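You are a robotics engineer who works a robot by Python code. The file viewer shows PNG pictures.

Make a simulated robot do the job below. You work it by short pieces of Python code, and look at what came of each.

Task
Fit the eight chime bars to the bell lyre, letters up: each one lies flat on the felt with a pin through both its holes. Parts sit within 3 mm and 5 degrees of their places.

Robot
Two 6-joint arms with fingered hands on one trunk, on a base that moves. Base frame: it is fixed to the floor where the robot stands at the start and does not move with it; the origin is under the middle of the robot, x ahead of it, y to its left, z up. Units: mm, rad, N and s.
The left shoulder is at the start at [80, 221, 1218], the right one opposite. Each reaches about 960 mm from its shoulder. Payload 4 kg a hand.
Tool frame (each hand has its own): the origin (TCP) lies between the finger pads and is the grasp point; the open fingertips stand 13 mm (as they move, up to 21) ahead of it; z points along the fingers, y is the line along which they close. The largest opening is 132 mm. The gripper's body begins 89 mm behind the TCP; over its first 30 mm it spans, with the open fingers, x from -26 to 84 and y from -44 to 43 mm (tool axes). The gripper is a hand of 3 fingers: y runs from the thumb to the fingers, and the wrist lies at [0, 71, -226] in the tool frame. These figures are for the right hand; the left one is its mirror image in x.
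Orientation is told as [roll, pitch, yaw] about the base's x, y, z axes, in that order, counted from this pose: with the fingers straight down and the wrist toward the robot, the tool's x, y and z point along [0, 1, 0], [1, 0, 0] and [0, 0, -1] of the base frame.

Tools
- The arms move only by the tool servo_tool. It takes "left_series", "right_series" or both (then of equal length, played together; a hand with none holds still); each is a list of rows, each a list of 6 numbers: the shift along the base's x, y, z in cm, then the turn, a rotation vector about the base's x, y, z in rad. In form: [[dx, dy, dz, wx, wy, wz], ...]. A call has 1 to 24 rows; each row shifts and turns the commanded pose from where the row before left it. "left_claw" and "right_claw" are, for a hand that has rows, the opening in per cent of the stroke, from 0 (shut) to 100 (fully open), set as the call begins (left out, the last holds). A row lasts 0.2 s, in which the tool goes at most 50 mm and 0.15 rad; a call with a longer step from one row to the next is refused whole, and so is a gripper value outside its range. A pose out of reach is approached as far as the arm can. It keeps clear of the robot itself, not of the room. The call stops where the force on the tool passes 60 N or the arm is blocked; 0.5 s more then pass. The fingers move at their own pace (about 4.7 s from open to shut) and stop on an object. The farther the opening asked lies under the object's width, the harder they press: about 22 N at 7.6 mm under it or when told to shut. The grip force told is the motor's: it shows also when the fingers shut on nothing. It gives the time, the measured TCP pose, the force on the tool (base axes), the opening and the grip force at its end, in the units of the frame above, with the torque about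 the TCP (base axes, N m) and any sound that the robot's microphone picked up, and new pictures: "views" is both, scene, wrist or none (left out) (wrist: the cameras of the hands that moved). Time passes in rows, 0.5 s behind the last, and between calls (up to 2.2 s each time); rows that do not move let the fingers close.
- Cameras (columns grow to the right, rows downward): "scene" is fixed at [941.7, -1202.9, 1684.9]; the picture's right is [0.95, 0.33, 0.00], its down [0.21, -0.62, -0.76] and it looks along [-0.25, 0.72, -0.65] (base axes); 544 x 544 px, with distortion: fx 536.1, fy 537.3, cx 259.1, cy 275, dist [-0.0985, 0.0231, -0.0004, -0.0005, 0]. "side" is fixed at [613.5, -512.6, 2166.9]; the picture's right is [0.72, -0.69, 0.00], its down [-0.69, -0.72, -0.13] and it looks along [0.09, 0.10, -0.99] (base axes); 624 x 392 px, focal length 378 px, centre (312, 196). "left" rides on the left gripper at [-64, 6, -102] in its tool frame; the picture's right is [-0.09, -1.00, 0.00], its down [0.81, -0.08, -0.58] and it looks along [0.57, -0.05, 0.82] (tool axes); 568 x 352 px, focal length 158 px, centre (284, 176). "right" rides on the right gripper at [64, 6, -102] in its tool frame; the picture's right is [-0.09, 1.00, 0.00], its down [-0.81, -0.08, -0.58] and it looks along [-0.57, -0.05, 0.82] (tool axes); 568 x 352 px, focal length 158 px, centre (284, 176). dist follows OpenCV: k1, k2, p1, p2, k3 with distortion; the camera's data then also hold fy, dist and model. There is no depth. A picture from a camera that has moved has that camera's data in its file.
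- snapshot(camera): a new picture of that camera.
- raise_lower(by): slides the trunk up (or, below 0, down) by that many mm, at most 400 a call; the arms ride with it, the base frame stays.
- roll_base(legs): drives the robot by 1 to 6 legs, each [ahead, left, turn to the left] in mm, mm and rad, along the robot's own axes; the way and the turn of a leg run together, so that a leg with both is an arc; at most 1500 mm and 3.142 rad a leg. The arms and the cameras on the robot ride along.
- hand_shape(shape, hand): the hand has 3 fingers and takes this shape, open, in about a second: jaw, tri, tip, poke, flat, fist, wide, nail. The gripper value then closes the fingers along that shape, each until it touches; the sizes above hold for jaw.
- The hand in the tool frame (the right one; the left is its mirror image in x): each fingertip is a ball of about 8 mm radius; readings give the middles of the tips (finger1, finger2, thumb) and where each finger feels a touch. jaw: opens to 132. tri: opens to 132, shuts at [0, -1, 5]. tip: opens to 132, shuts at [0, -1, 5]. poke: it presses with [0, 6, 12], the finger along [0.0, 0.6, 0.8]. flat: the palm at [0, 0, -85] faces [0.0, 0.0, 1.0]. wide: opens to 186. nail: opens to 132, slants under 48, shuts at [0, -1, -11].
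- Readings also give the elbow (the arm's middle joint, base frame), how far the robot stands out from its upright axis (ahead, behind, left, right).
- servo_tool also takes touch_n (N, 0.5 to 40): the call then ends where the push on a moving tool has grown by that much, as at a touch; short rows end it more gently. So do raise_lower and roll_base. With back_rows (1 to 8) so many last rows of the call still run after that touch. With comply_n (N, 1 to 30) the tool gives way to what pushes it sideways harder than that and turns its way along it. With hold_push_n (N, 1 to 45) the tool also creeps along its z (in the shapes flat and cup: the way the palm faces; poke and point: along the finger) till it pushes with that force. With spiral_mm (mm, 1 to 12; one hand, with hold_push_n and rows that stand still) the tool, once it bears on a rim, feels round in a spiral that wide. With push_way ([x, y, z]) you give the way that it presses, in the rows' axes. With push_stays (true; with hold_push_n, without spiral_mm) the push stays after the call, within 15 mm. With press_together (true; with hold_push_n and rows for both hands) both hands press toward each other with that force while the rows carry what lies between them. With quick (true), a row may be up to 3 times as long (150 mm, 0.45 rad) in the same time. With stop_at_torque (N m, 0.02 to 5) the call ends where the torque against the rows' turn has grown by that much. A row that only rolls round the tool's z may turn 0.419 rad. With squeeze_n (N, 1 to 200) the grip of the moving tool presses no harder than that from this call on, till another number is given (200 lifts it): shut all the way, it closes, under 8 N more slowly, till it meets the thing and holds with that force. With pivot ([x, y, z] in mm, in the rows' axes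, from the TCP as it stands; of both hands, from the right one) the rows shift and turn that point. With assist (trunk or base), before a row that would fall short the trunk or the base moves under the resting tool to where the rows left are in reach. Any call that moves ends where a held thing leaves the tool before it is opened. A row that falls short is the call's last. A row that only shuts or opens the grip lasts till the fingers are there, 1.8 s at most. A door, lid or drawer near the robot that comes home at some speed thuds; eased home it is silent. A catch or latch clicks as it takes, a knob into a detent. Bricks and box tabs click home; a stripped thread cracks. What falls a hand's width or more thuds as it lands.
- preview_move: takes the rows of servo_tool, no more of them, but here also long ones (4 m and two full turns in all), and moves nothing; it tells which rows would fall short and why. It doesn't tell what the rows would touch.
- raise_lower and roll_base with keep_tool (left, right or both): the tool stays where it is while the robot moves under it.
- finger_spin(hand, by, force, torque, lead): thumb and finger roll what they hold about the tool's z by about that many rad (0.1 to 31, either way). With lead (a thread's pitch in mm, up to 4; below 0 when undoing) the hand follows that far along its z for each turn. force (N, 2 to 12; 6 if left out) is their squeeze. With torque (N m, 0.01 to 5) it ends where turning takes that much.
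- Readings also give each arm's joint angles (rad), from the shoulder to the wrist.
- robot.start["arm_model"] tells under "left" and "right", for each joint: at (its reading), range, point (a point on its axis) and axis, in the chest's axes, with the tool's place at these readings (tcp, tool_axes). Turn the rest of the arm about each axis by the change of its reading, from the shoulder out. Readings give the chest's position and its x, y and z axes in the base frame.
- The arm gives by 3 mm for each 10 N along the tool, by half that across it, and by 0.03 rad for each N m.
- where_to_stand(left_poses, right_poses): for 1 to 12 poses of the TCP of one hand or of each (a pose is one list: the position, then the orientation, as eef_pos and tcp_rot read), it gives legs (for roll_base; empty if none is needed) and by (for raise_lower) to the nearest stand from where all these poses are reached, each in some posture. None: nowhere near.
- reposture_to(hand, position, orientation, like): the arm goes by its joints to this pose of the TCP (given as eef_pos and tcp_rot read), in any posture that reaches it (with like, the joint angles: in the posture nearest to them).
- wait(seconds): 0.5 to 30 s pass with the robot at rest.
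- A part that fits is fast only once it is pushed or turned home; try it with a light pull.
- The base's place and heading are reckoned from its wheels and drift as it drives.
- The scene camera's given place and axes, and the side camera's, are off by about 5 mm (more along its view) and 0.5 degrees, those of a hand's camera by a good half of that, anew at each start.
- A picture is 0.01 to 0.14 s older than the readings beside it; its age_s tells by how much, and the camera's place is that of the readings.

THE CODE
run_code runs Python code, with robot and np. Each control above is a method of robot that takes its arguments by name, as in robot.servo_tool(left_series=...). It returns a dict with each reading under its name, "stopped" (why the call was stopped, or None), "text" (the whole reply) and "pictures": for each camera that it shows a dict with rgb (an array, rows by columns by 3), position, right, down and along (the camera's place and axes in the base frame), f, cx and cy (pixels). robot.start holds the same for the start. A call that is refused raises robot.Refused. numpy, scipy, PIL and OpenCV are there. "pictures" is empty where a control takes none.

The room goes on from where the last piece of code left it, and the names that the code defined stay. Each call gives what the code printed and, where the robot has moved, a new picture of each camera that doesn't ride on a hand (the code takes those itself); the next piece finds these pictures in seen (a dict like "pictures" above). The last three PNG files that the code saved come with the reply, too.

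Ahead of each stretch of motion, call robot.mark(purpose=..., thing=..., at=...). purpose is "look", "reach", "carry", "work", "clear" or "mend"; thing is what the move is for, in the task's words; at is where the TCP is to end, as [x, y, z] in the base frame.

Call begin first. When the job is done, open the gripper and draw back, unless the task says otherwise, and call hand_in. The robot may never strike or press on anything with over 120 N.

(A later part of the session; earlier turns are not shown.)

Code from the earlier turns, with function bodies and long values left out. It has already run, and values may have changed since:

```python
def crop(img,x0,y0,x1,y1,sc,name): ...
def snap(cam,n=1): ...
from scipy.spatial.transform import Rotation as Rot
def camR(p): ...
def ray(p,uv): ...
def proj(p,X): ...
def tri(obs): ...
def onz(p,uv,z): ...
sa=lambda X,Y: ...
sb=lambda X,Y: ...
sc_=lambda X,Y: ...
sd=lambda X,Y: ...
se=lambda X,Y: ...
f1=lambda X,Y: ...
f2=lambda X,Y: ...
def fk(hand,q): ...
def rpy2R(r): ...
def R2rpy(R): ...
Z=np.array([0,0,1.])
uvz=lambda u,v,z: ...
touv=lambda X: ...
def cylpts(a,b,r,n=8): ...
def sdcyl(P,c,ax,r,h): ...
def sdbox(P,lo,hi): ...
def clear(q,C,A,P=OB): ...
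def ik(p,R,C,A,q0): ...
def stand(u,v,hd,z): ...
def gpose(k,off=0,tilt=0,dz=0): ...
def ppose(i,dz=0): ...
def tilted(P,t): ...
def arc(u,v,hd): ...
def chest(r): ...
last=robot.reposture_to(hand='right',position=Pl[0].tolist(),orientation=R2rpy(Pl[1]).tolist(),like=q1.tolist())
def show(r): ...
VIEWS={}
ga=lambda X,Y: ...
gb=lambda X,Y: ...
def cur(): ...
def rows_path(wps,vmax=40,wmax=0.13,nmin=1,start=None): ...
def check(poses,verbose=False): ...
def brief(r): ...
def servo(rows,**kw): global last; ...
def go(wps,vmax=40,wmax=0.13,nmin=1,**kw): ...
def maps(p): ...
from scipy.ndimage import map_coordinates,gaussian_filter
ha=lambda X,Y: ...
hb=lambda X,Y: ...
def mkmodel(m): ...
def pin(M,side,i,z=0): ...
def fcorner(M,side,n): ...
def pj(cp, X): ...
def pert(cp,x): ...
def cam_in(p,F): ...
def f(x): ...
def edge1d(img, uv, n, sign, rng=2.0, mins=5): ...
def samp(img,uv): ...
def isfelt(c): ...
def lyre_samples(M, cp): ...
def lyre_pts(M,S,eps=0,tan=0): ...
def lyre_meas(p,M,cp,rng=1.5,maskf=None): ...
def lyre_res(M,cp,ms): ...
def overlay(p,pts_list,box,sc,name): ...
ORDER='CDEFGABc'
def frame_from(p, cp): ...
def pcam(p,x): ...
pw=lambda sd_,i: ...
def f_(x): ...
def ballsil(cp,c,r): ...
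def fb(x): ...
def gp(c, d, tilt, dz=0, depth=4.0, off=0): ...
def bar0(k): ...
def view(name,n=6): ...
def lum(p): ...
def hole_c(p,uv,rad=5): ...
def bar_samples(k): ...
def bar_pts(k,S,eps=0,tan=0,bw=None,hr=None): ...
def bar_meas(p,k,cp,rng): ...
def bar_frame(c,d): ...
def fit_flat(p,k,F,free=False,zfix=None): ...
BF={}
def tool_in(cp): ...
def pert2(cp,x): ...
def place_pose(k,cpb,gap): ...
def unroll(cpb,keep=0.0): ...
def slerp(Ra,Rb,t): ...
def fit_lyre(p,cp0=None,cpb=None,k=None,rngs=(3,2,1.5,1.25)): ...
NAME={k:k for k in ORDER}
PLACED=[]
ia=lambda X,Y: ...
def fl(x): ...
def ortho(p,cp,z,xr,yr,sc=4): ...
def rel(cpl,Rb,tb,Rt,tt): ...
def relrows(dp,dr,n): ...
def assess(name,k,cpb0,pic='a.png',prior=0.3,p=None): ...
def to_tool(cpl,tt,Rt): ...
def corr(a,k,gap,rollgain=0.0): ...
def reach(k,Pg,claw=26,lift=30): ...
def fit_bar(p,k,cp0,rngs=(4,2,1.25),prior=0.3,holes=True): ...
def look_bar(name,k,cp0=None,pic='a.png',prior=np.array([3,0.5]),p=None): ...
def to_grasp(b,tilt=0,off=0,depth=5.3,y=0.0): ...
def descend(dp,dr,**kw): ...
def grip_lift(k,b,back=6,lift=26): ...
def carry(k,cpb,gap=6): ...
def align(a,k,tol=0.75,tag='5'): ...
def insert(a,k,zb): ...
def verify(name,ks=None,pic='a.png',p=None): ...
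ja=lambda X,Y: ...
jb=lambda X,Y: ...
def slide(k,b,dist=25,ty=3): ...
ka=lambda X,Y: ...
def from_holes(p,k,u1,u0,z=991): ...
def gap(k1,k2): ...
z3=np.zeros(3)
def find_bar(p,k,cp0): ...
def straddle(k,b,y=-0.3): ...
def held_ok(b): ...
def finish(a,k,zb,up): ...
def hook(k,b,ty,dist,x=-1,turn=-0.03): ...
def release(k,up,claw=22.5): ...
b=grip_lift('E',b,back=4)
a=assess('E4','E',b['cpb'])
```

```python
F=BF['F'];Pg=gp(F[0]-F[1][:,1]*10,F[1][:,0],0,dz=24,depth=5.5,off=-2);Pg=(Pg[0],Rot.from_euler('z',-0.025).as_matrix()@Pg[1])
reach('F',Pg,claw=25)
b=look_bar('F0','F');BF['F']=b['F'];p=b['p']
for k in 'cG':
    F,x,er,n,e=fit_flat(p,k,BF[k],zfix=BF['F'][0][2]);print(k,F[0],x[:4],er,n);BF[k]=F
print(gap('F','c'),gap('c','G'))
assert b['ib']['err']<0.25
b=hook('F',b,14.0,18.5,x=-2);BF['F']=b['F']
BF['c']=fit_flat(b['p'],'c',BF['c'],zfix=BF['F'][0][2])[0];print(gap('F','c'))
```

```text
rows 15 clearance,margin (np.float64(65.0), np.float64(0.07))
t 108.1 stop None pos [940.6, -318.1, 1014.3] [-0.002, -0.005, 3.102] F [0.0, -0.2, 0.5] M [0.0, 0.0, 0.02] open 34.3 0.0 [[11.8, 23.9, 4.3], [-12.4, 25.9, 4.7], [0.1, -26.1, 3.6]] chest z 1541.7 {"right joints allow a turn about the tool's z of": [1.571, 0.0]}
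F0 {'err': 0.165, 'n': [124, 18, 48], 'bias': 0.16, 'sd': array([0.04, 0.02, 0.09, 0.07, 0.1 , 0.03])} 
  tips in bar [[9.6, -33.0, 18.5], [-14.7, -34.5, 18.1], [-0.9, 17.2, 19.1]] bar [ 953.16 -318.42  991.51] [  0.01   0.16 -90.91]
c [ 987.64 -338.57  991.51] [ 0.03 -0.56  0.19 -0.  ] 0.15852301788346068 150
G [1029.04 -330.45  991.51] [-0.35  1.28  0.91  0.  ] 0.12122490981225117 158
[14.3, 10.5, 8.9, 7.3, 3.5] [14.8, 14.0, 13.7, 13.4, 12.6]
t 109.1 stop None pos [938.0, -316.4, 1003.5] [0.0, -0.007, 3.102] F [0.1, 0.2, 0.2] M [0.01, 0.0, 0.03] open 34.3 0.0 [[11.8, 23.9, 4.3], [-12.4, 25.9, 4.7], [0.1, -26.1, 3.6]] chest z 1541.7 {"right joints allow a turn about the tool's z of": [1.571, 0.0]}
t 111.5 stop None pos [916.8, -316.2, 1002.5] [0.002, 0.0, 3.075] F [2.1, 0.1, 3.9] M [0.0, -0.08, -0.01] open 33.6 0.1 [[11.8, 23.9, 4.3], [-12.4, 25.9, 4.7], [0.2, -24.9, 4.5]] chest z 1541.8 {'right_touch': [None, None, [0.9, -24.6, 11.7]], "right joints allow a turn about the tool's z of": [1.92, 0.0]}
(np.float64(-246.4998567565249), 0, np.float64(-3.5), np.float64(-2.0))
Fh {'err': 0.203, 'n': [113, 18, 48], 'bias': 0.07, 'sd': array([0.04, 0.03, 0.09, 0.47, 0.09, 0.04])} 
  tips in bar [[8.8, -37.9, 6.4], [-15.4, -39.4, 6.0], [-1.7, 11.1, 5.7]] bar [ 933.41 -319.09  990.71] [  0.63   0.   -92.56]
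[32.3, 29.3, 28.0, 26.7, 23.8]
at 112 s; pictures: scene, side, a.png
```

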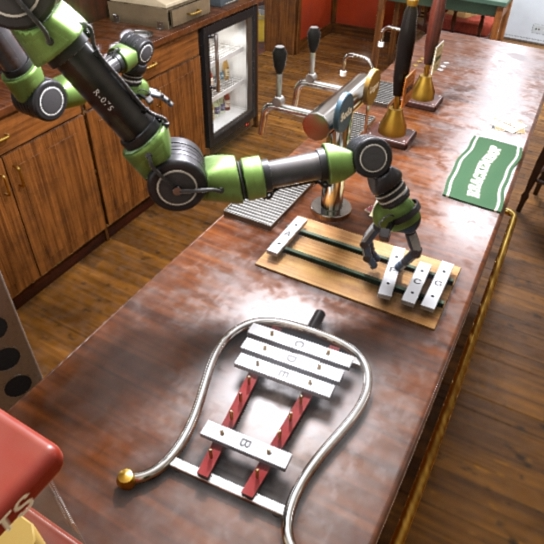

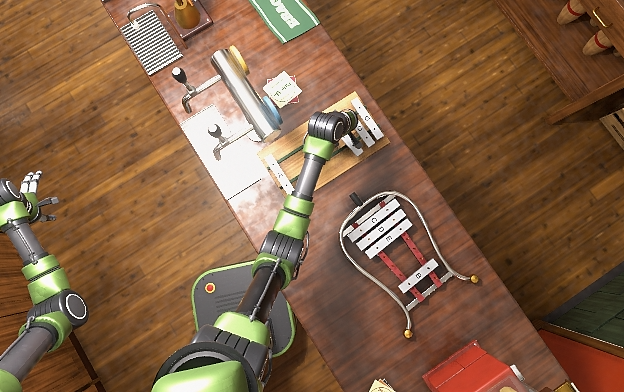

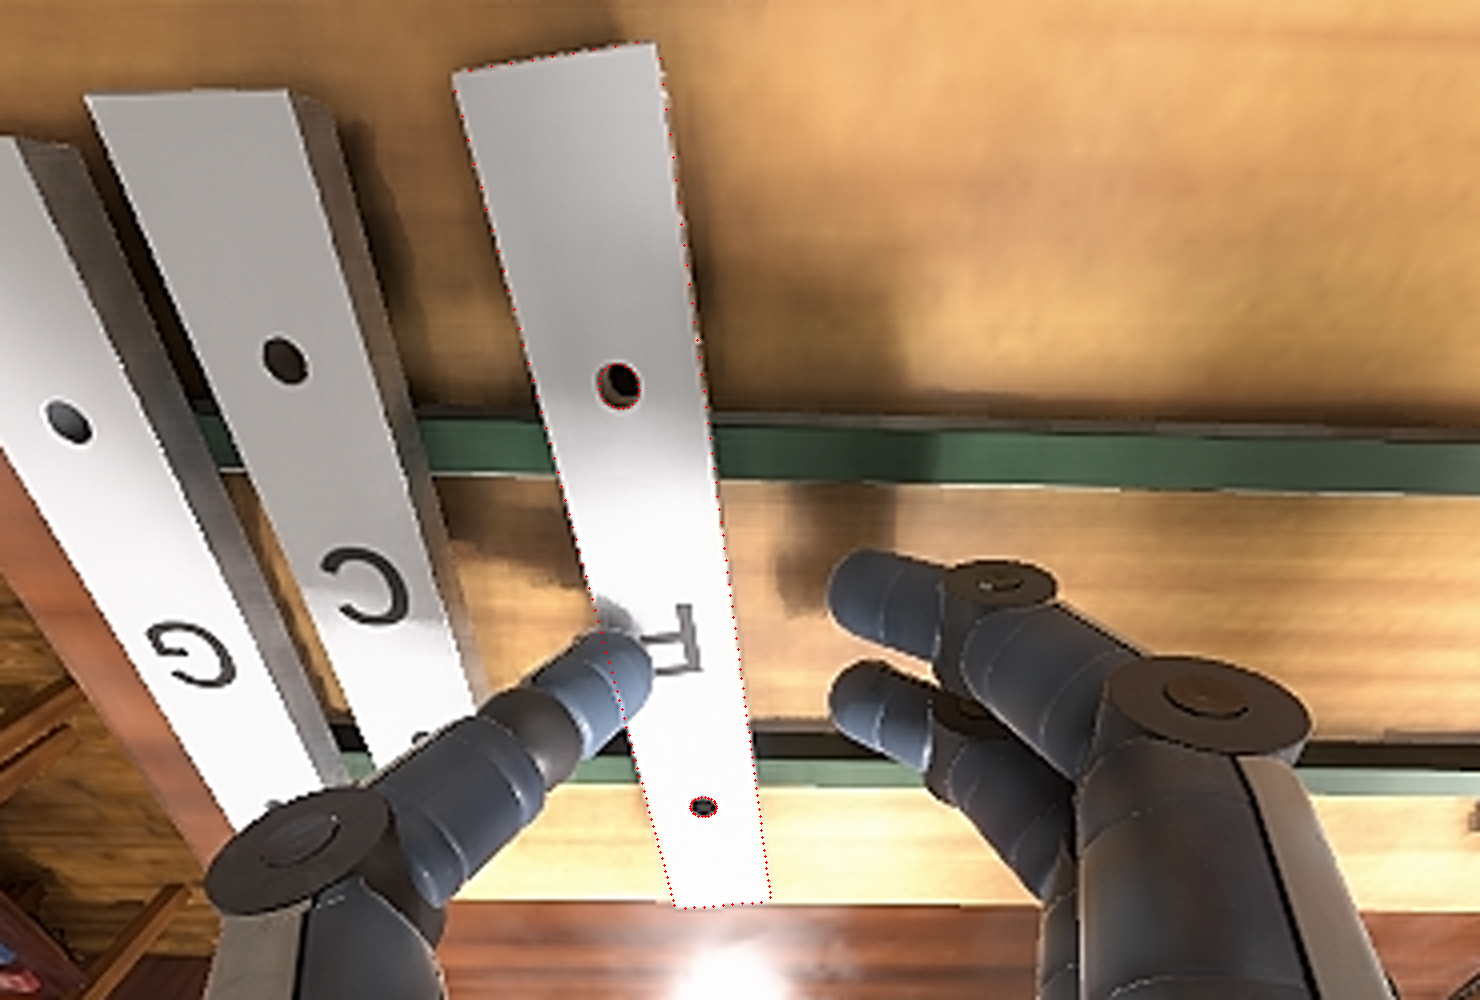

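```python
lyre_meas_old=lyre_meas
def lyre_meas(p,M,cp,rng=1.5,maskf=None):
    S0_,e0,n0=lyre_meas_old(p,M,cp,rng,maskf)
    S=[]
    for kk in PLACED:
        i=ORDER.index(kk)
        for sd_ in(-1,1):
            c=pin(M,sd_,i);d=cp[0]-c;a0=np.arctan2(d[1],d[0]);hd=np.hypot(d[0],d[1]);da=np.arccos(min(0.99,M['r']/hd))
            if hd<0.18*d[2]:continue
            n=int(np.clip(np.linalg.norm(np.diff(pj(cp,[c+[0,0,14],c+[0,0,19]]),axis=0))/0.7,2,6))
            for z in np.linspace(14,18.5,n)/(M['h']-M['ch']): S+=[(0,sd_,i,a0+da,z),(0,sd_,i,a0-da,z)]
            if hd<0.45*d[2]: S+=[(0,sd_,i,a0+np.pi+a_,1) for a_ in np.linspace(-1.2,1.2,7)]
    if not S:return S0_,e0,n0
    S=np.array(S);uv=pj(cp,lyre_pts(M,S));t=pj(cp,lyre_pts(M,S,tan=1))-uv;n=np.c_[t[:,1],-t[:,0]];n/=np.linalg.norm(n,axis=1)[:,None]
    n*=np.sign(((pj(cp,lyre_pts(M,S,eps=.1))-uv)*n).sum(1))[:,None]
    A_=p['avg'];off,ok,_=edge1d(gaussian_filter((A_[...,0]+A_[...,1])/2-1.3*A_[...,2],0.5),uv,n,1,rng,12);e=uv+n*off[:,None]
    co=samp(A_,e+n*2);ci=samp(A_,e-n*1.2);ok&=(co.min(1)>100)&(co.max(1)-co.min(1)<0.15*co.max(1))&(ci[:,0]-ci[:,2]>25)
    return np.vstack([S0_,S[ok]]),np.vstack([e0,e[ok]]),np.vstack([n0,n[ok]])
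sv=list(PLACED);PLACED[:]=['C','D','B']
for nm in('E50','E52'):print(fit_lyre(VIEWS[nm],None,a['cpb'],'E')[1])
PLACED[:]=sv
b=straddle('F',b)
assert abs(b['tp'][1])<3 and abs(b['tp'][2]+0.7)<2.5
b=grip_lift('F',b,back=4);assert held_ok(b)
carry('F',b['cpb']);a=assess('F4','F',b['cpb'])
```

```text
{'x': array([ 0.1 , -0.56, -0.14,  0.11, -0.07, -0.01]), 'err': 0.104, 'n': [158, 66, 16], 'sd': array([0.13, 0.08, 0.07, 0.03, 0.06, 0.01])}
{'x': array([-1.35, -0.73, -0.16,  0.24, -0.07, -0.05]), 'err': 0.104, 'n': [162, 68, 18], 'sd': array([0.11, 0.08, 0.07, 0.03, 0.05, 0.01])}
t 113.0 stop None pos [930.2, -319.9, 988.9] [0.001, 0.008, 3.095] F [0.7, -0.3, -0.6] M [0.0, -0.01, 0.0] open 33.1 0.2 [[11.8, 23.9, 4.3], [-12.4, 25.9, 4.7], [-0.6, -25.9, 4.3]] chest z 1541.7 {"right joints allow a turn about the tool's z of": [1.571, 0.0]}
F1 {'err': 0.199, 'n': [114, 15, 48], 'bias': 0.11, 'sd': array([0.03, 0.02, 0.08, 0.07, 0.08, 0.03])} 
  tips in bar [[12.3, -25.9, -6.4], [-11.9, -27.8, -6.8], [0.0, 23.9, -6.4]] bar [ 933.38 -319.15  991.14] [  0.6    0.06 -92.48]
t 114.0 stop None pos [932.0, -320.7, 990.1] [0.001, 0.008, 3.095] F [0.2, 0.0, -0.3] M [0.0, 0.01, 0.0] open 23.5 12.8 [[11.7, 18.9, 5.4], [-12.4, 19.3, 5.0], [-0.7, -18.7, 3.2]] chest z 1541.7 {'right_mean force': [-0.11, 0.27, -0.2], 'right_touch': [[12.1, 13.7, 4.9], [-12.1, 12.1, 5.0], [-0.4, -12.4, 2.9]], "right joints allow a turn about the tool's z of": [1.571, 0.0]}
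F2 {'err': 0.183, 'n': [113, 15, 48], 'bias': 0.05, 'sd': array([0.03, 0.02, 0.07, 0.74, 0.08, 0.02])} 
  tips in bar [[12.3, -19.7, -7.2], [-11.8, -20.0, -6.8], [0.0, 18.0, -5.6]] bar [ 933.46 -318.77  991.86] [  1.47   0.03 -92.41]
t 115.1 stop None pos [929.9, -325.0, 1017.3] [0.001, 0.009, 3.095] F [0.7, 0.2, -0.2] M [-0.01, 0.01, 0.03] open 23.5 12.5 [[11.9, 18.8, 5.0], [-11.7, 17.5, 5.2], [-0.7, -18.7, 3.2]] chest z 1541.7 {'right_touch': [[13.1, 13.3, 5.4], [-12.1, 13.2, 5.0], [0.1, -13.6, 2.8]], "right joints allow a turn about the tool's z of": [1.92, 0.0]}
F3 {'err': 0.175, 'n': [119, 15, 47], 'bias': 0.09, 'sd': array([0.03, 0.03, 0.07, 0.71, 0.07, 0.02])} 
  tips in bar [[12.6, -19.7, -6.1], [-11.0, -18.3, -6.5], [0.2, 17.9, -5.8]] bar [ 931.07 -323.56 1017.07] [  2.68   0.25 -92.41]
rows 19 clearance,margin (np.float64(67.1), np.float64(0.08))
t 119.4 stop None pos [796.8, -687.1, 1019.6] [0.001, -0.004, 1.468] F [-0.1, 0.1, -0.7] M [0.02, 0.01, -0.04] open 23.4 13.2 [[11.9, 18.8, 5.0], [-11.7, 17.5, 5.2], [-0.6, -19.8, 2.8]] chest z 1542.5 {'right_touch': [[12.4, 12.6, 5.4], [-11.9, 13.0, 4.8], [-0.7, -12.4, 2.7]], "right joints allow a turn about the tool's z of": [0.349, -0.873]}
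bar {'err': 0.154, 'n': [133, 18, 48], 'bias': 0.06, 'sd': array([0.03, 0.02, 0.06, 0.48, 0.06, 0.02])}
lyre {'x': array([ 0.31, -0.04,  0.71,  0.22,  0.07, -0.02]), 'err': 0.111, 'n': [131, 52, 24], 'sd': array([0.12, 0.09, 0.07, 0.03, 0.06, 0.01])}
hole bottoms - pin tops: near [0.89 1.58 5.69] far [0.89 1.56 5.32] rot deg [-1.6   0.24 -0.01]
tips in bar [[12.5, -19.8, -6.5], [-11.1, -18.4, -6.7], [0.1, 18.9, -5.6]]
at 119 s; pictures: scene, side, b.png, a.png
```

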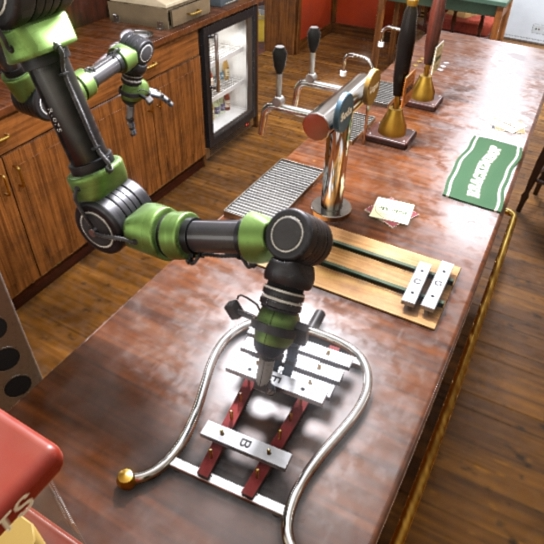

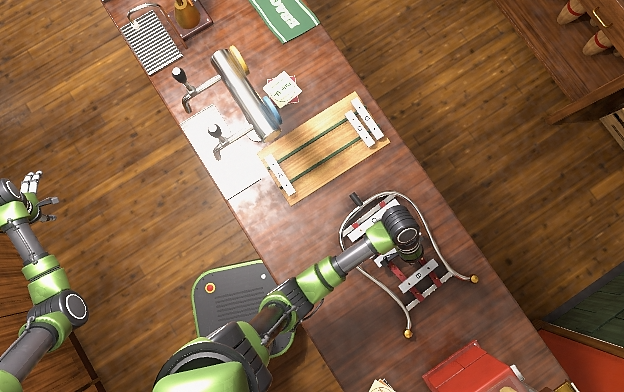

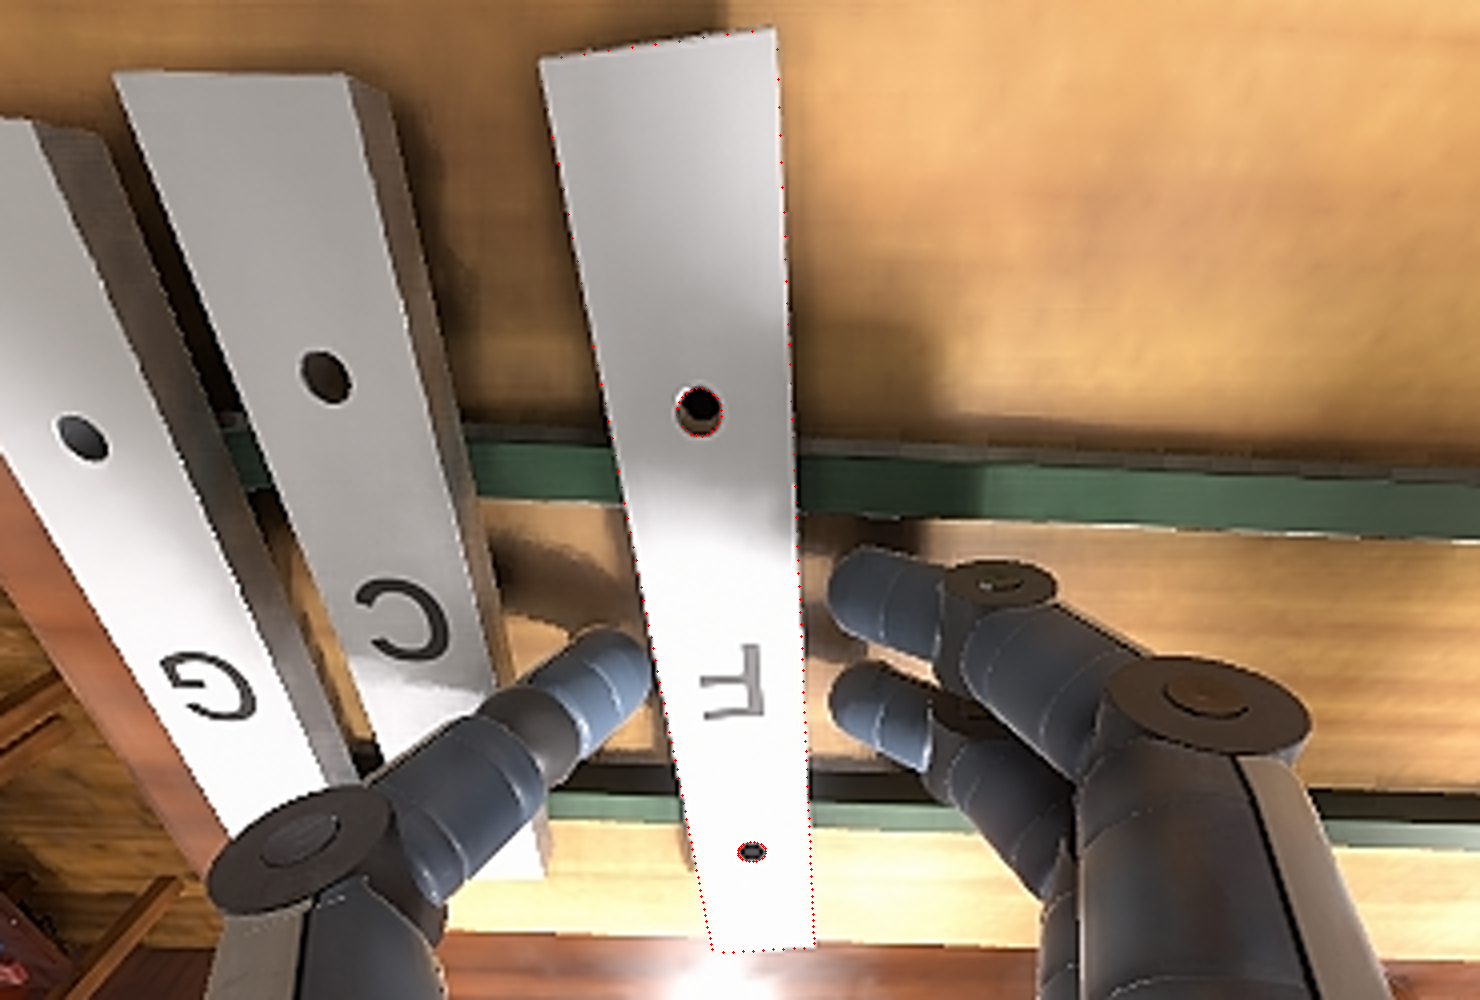

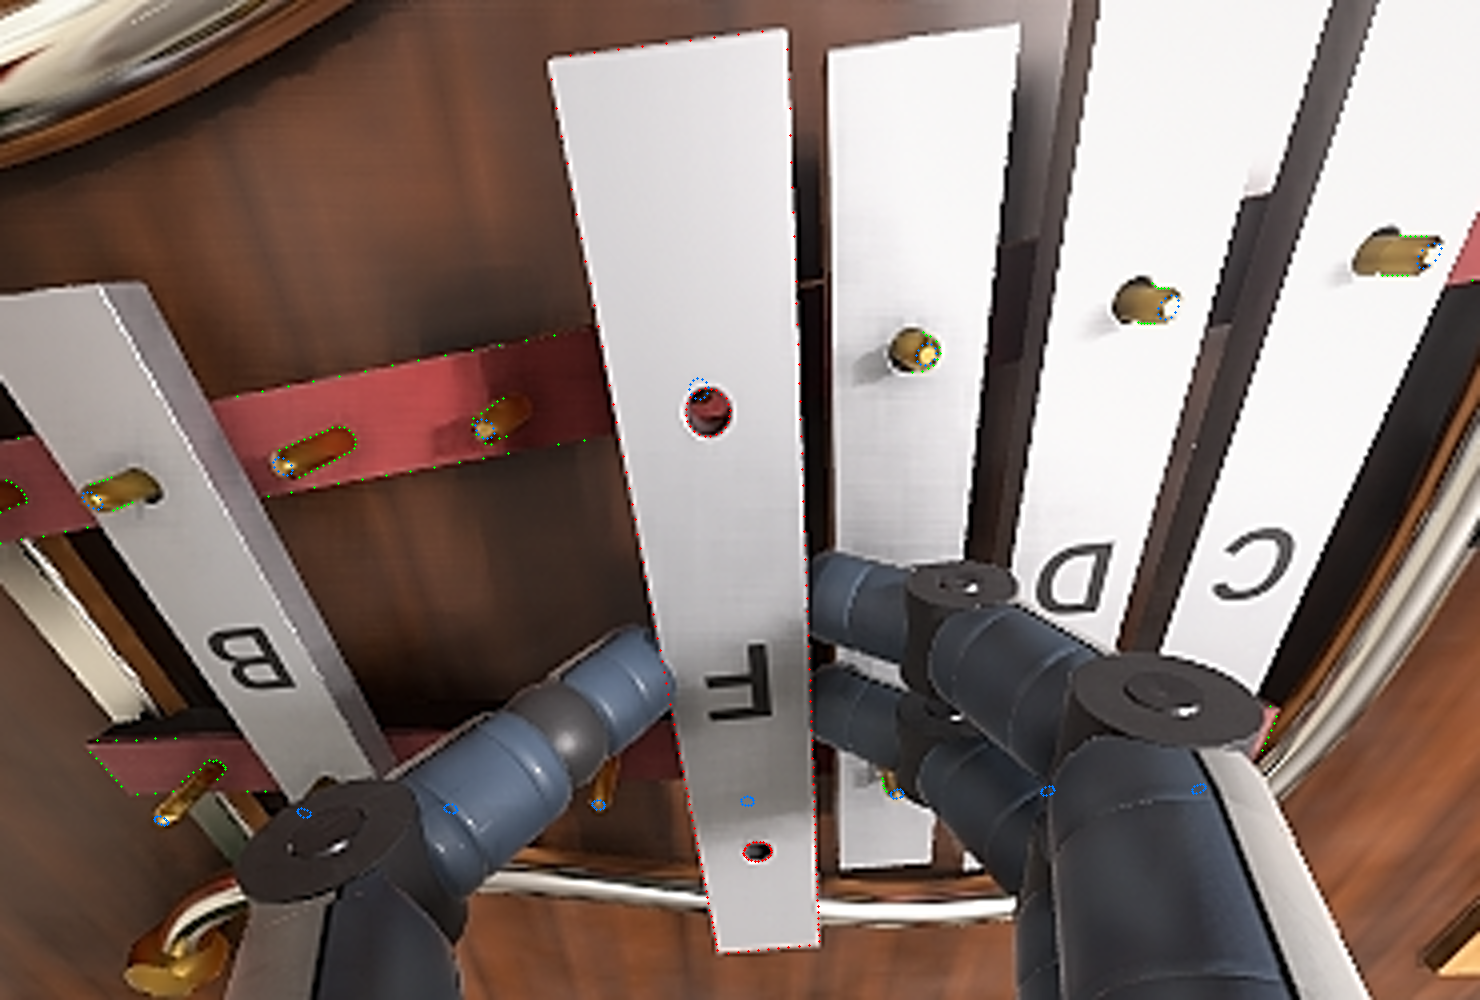

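```python
def align(a,k,tol=1.0,tag='5'):
    gap_=2.6
    for it in range(3):
        err=np.linalg.norm(a['hs'][:,:2],axis=1).max()
        if err<tol and a['hs'][:,2].mean()<4.5: break
        assert err<7 and a['ib']['err']<0.25 and a['il']['err']<0.22
        dp,dr=corr(a,k,gap_);dp[:2]*=0.8;servo(relrows(dp,dr,2));a=assess(k+tag+str(it),k,a['cpb']);gap_-=0.7
    return a
def finish(a,k,zb,up):
    a=align(a,k);globals()['a']=a
    assert np.linalg.norm(a['hs'][:,:2],axis=1).max()<1.0
    a=insert(a,k,zb);globals()['a']=a
    assert a['hs'][:,2].max()<-4 and np.linalg.norm(a['hs'][:,:2],axis=1).max()<1.5
    release(k,up);PLACED.append(k)
    verify(k+'7',[k],pic='b.png')
finish(a,'F',13.7,16)
```

```text
t 120.1 stop None pos [796.8, -689.4, 1016.0] [0.001, -0.002, 1.468] F [-0.1, -0.3, -1.2] M [0.02, 0.0, -0.02] open 23.4 13.3 [[11.9, 18.8, 5.0], [-11.7, 17.5, 5.2], [-0.6, -19.8, 2.8]] chest z 1542.5 {'right_touch': [[12.1, 12.5, 5.4], [-12.3, 13.2, 4.9], [0.1, -12.9, 2.8]], "right joints allow a turn about the tool's z of": [0.349, -0.873]}
bar {'err': 0.15, 'n': [133, 18, 48], 'bias': 0.06, 'sd': array([0.03, 0.02, 0.06, 0.48, 0.06, 0.02])}
lyre {'x': array([ 0.19, -0.86, -0.16,  0.22, -0.03, -0.06]), 'err': 0.121, 'n': [129, 52, 23], 'sd': array([0.11, 0.08, 0.07, 0.02, 0.05, 0.01])}
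hole bottoms - pin tops: near [0.17 0.15 2.36] far [0.17 0.09 2.12] rot deg [-1.56  0.15 -0.03]
tips in bar [[12.5, -19.8, -6.5], [-11.1, -18.4, -6.7], [0.1, 18.9, -5.5]]
t 121.3 stop None pos [797.0, -689.1, 1008.2] [0.001, -0.004, 1.468] F [0.4, -0.4, -0.5] M [0.01, -0.01, -0.01] open 23.4 13.0 [[11.9, 18.8, 5.0], [-11.7, 17.5, 5.2], [-0.6, -19.8, 2.8]] chest z 1542.5 {'right_touch': [[12.0, 13.5, 5.0], [-11.8, 13.5, 6.1], [0.1, -13.3, 2.9]], "right joints allow a turn about the tool's z of": [0.349, -0.873]}
bar {'err': 0.151, 'n': [134, 18, 48], 'bias': 0.07, 'sd': array([0.03, 0.02, 0.07, 0.55, 0.06, 0.02])}
lyre {'x': array([-0.68,  1.17, -0.68,  0.16, -0.05, -0.08]), 'err': 0.103, 'n': [142, 45, 21], 'sd': array([0.1 , 0.07, 0.06, 0.02, 0.05, 0.01])}
hole bottoms - pin tops: near [ 0.56 -0.63 -6.46] far [ 0.56 -0.61 -6.56] rot deg [-1.21  0.06  0.01]
tips in bar [[12.5, -19.8, -6.6], [-11.1, -18.4, -6.9], [0.1, 18.9, -5.5]]
t 123.3 stop None pos [797.3, -689.4, 1022.4] [0.0, -0.002, 1.468] F [-0.3, -0.4, -0.4] M [-0.02, 0.01, 0.03] open 30.3 0.0 [[12.2, 22.0, 4.8], [-12.1, 22.2, 4.8], [0.9, -23.5, 4.4]] chest z 1542.5 {"right joints allow a turn about the tool's z of": [0.349, -0.873]}
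lyre {'x': array([ 1.05,  1.24, -0.16,  0.17,  0.05, -0.15]), 'err': 0.129, 'n': [160, 61, 18], 'sd': array([0.15, 0.09, 0.07, 0.03, 0.07, 0.01])}
F off [ 0.59  0.69 -0.46] rot [ 0.    0.03 -0.02] 0.141 [140, 18, 0]
at 123 s; pictures: scene, side, a.png, b.png
```

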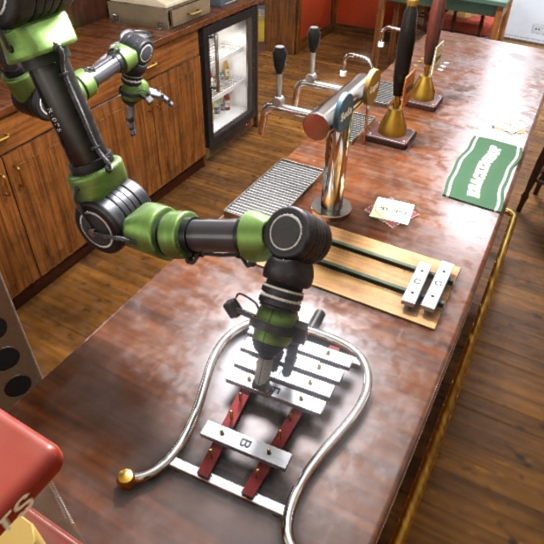

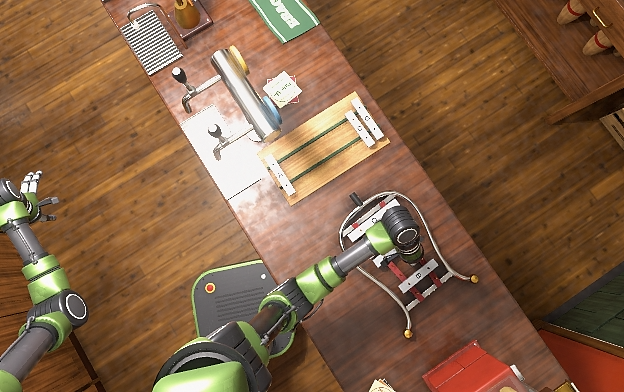

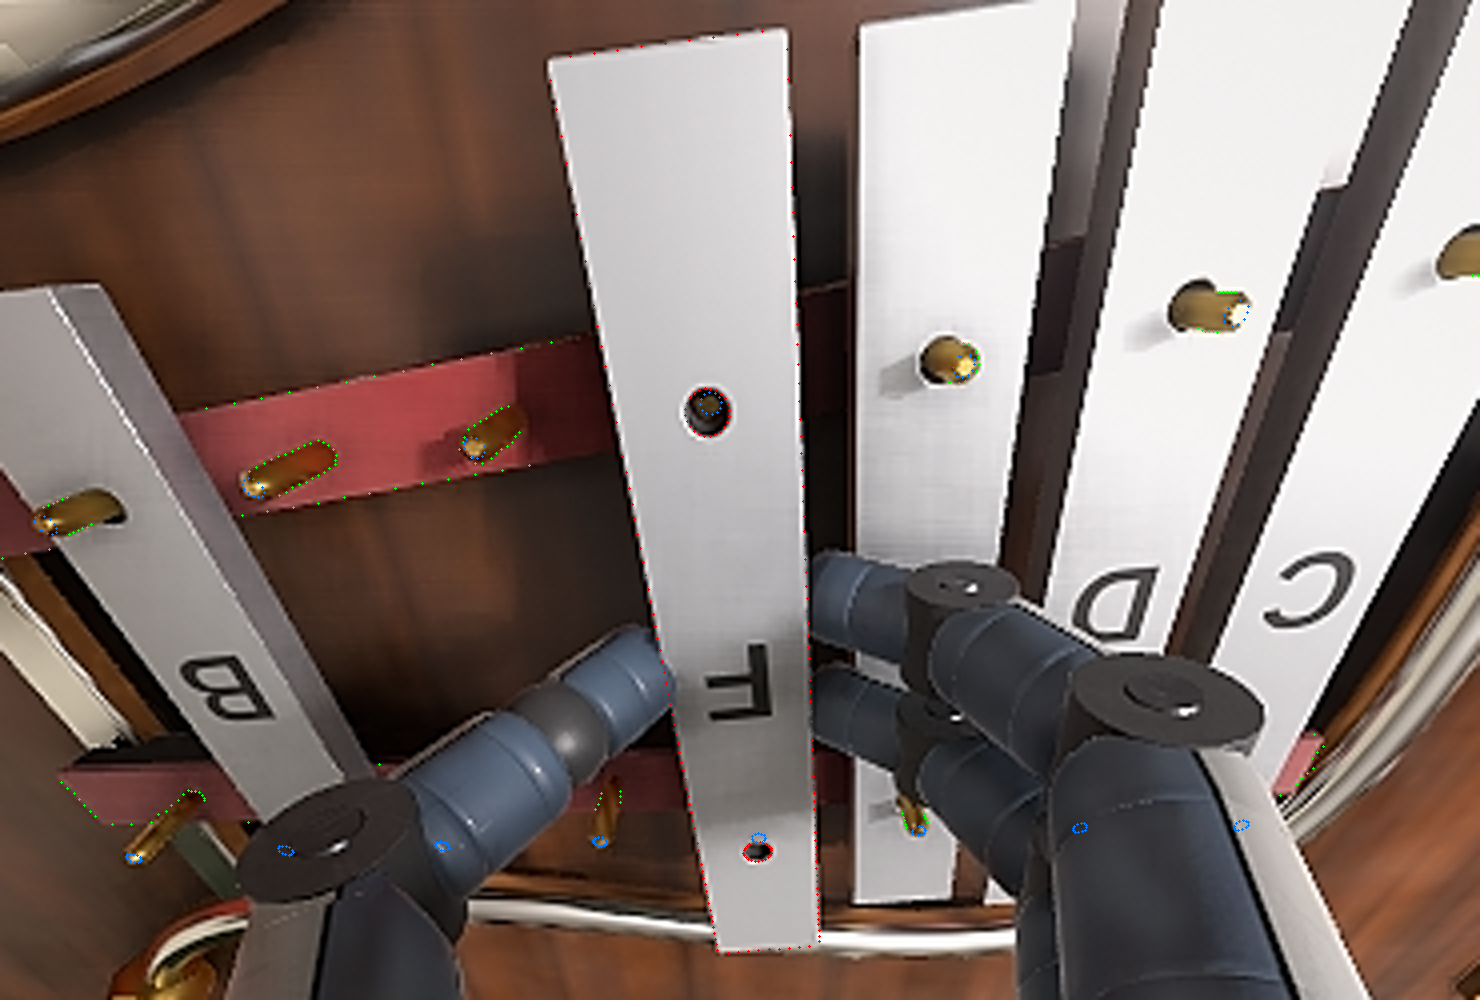

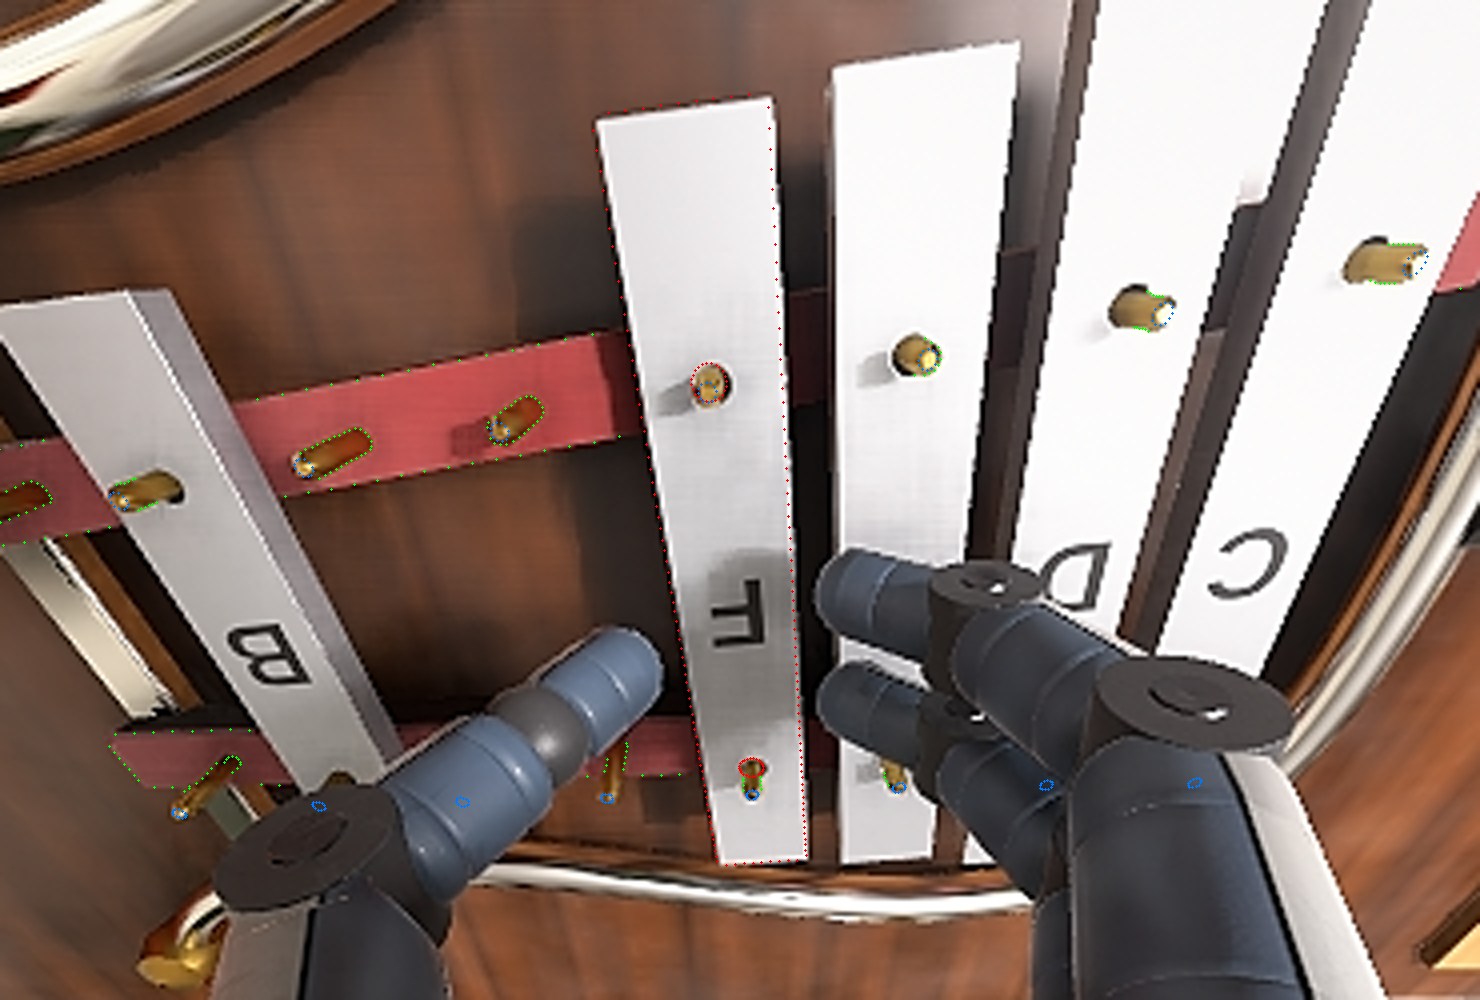

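```python
F=BF['c'];Pg=gp(F[0]-F[1][:,1]*10,F[1][:,0],0,dz=24,depth=5.5,off=-10)
reach('c',Pg,claw=25)
b=look_bar('c0','c',pic='b.png');BF['c']=b['F'];p=b['p']
F,x,er,n,e=fit_flat(p,'G',BF['G'],zfix=BF['c'][0][2]);print(F[0],x[:4],er,n);BF['G']=F
print(gap('c','G'))
assert b['ib']['err']<0.25
b=hook('c',b,14.0,12.5,x=-11,turn=0);BF['c']=b['F']
BF['G']=fit_flat(b['p'],'G',BF['G'],zfix=BF['c'][0][2])[0];print(gap('c','G'))
```

```text
rows 15 clearance,margin (np.float64(90.7), np.float64(0.13))
t 126.8 stop None pos [975.4, -327.4, 1015.1] [-0.004, -0.004, 2.984] F [-0.4, -0.6, 0.0] M [0.04, 0.01, 0.02] open 33.9 0.0 [[11.6, 23.9, 5.3], [-12.0, 23.9, 5.0], [0.2, -24.9, 4.5]] chest z 1542.3 {"right joints allow a turn about the tool's z of": [1.047, -0.175]}
c0 {'err': 0.175, 'n': [123, 9, 48], 'bias': 0.15, 'sd': array([0.04, 0.03, 0.11, 0.07, 0.16, 0.04])} 
  tips in bar [[0.8, -35.0, 17.5], [-22.8, -34.9, 17.8], [-10.3, 13.8, 18.2]] bar [ 986.19 -340.7   992.39] [  0.01   0.22 -98.62]
[1027.76 -332.68  992.39] [-1.28 -2.23  0.88 -0.  ] 0.18949165799767942 183
[15.1, 14.3, 13.9, 13.5, 12.7]
t 127.9 stop None pos [975.6, -326.0, 1004.3] [-0.004, -0.004, 2.984] F [0.5, -0.1, -0.3] M [-0.01, 0.0, 0.02] open 33.9 0.1 [[11.6, 23.9, 5.3], [-12.0, 23.9, 5.0], [0.2, -24.9, 4.5]] chest z 1542.3 {"right joints allow a turn about the tool's z of": [1.047, -0.175]}
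t 130.3 stop None pos [960.7, -323.2, 1001.5] [-0.005, 0.001, 2.985] F [2.0, -1.1, 3.2] M [-0.03, -0.11, 0.01] open 32.3 0.1 [[11.6, 23.9, 5.3], [-12.0, 23.9, 5.0], [0.2, -24.9, 4.5]] chest z 1542.3 {'right_touch': [None, None, [0.5, -23.6, 12.3]], "right joints allow a turn about the tool's z of": [1.222, -0.175]}
(np.float64(-225.4608005970091), 1.5, np.float64(-1.5), np.float64(-6.5))
ch {'err': 0.158, 'n': [119, 9, 48], 'bias': 0.08, 'sd': array([0.03, 0.03, 0.1 , 0.41, 0.14, 0.04])} 
  tips in bar [[-4.3, -35.1, 4.7], [-27.8, -33.0, 4.9], [-11.5, 14.5, 5.0]] bar [ 969.81 -337.32  991.81] [  0.68   0.48 -93.95]
[34.9, 31.8, 30.5, 29.2, 26.1]
at 131 s; pictures: scene, side, b.png, a.png
```

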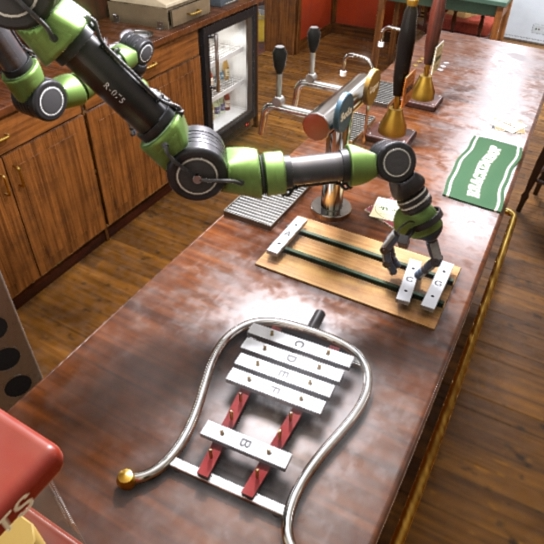

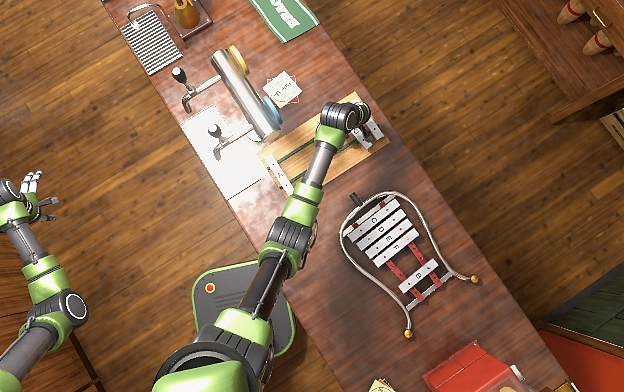

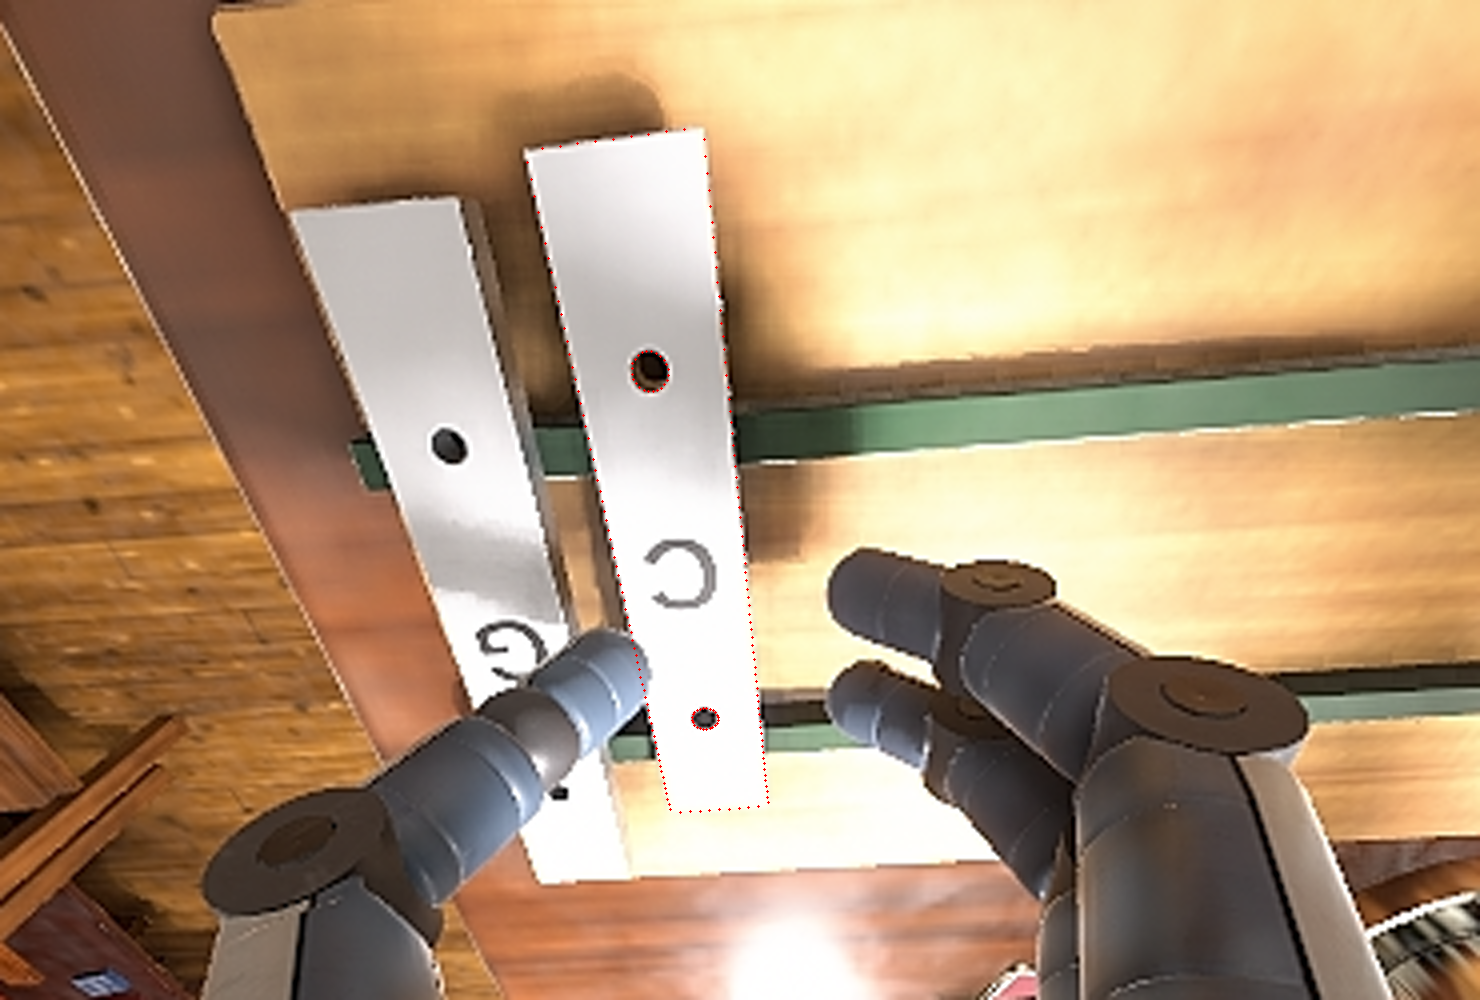

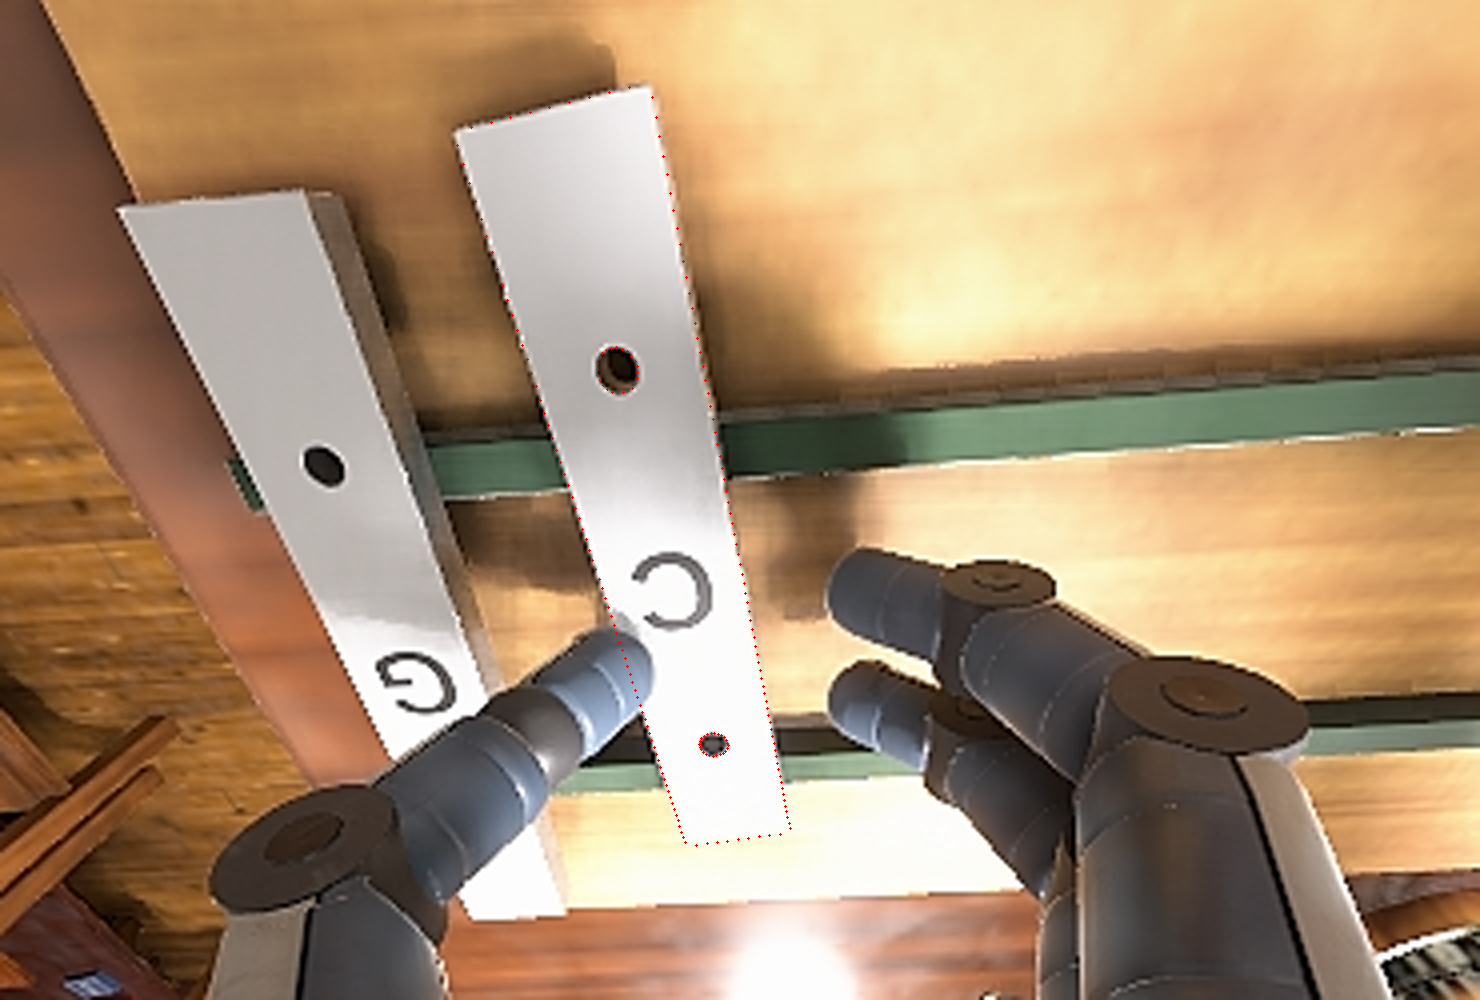

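```python
p=b['p'];print([((onz(p,ka(*u),BF['c'][0][2]-10)-BF['c'][0])@BF['c'][1]).round(1) for u in[(730,479),(800,474),(900,466),(560,490)]])
```

```text
[array([ 15.5, -13.5,  -9.7]), array([ 14.1, -26.1,  -9.6]), array([ 12.3, -44. ,  -9.4]), array([ 19.2,  17.8, -10. ])]
at 131 s; pictures: none, as the robot has not moved
```

```python
def straddle(k,b,y=0.3,off=0,depth=5.0):
    dp,dr,cpn=to_grasp(b,0,off,depth,y);robot.mark(purpose='reach',thing='chime bar '+NAME[k],at=(cur()[0]+dp).round().tolist())
    h=dp*[1,1,0]+Z*1.5
    servo(relrows(h,dr,2)+relrows(dp-h,z3,3))
    return look_bar(k+'1',k,cpn,pic='b.png')
b=straddle('c',b,off=-7)
assert abs(b['tp'][1])<3 and abs(b['tp'][2]+0.7)<2.5 and 'right_touch' not in last
b=grip_lift('c',b,back=4)
```

```text
t 131.9 stop None pos [970.1, -331.8, 991.1] [-0.007, 0.008, 3.073] F [0.0, -0.4, -0.3] M [-0.03, -0.01, 0.0] open 33.2 0.0 [[11.6, 23.9, 5.3], [-12.0, 23.9, 5.0], [0.2, -24.9, 4.5]] chest z 1542.3 {"right joints allow a turn about the tool's z of": [1.222, 0.0]}
c1 {'err': 0.172, 'n': [123, 9, 48], 'bias': 0.11, 'sd': array([0.03, 0.02, 0.09, 0.07, 0.13, 0.03])} 
  tips in bar [[5.1, -23.5, -5.6], [-18.5, -23.5, -5.3], [-6.4, 25.3, -4.8]] bar [ 970.79 -337.46  989.7 ] [  0.58   0.24 -94.06]
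t 133.2 stop None pos [969.2, -331.0, 989.1] [-0.007, 0.01, 3.073] F [0.5, 0.5, 0.4] M [0.0, 0.01, -0.03] open 23.2 13.2 [[11.9, 20.2, 5.8], [-12.1, 20.5, 4.8], [-0.2, -17.8, 3.2]] chest z 1542.3 {'right_mean force': [0.27, -0.71, -0.05], 'right_touch': [[12.1, 13.6, 5.2], [-11.1, 14.5, 5.4], [-0.3, -12.0, 2.8]], "right joints allow a turn about the tool's z of": [1.222, 0.0]}
c2 {'err': 0.171, 'n': [117, 9, 48], 'bias': 0.04, 'sd': array([0.03, 0.02, 0.08, 0.58, 0.11, 0.03])} 
  tips in bar [[5.4, -19.5, -8.2], [-18.6, -19.8, -7.1], [-6.7, 18.5, -5.6]] bar [ 971.07 -337.44  991.86] [  0.6    0.2  -93.92]
t 134.3 stop None pos [968.4, -335.1, 1014.3] [-0.008, 0.01, 3.073] F [0.6, -1.6, -1.1] M [-0.02, -0.01, 0.01] open 23.2 13.1 [[11.9, 20.2, 5.8], [-12.1, 20.5, 4.8], [-0.2, -17.8, 3.2]] chest z 1542.3 {'right_touch': [[12.6, 14.0, 4.9], [-11.4, 13.3, 5.1], [-0.1, -12.1, 3.3]], "right joints allow a turn about the tool's z of": [1.396, 0.0]}
c3 {'err': 0.18, 'n': [106, 18, 48], 'bias': 0.02, 'sd': array([0.03, 0.03, 0.08, 0.51, 0.08, 0.03])} 
  tips in bar [[5.6, -19.5, -7.6], [-18.4, -19.8, -6.7], [-6.6, 18.5, -5.3]] bar [ 969.74 -340.69 1015.88] [  0.97   0.79 -94.05]
at 134 s; pictures: scene, side, b.png, a.png
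```

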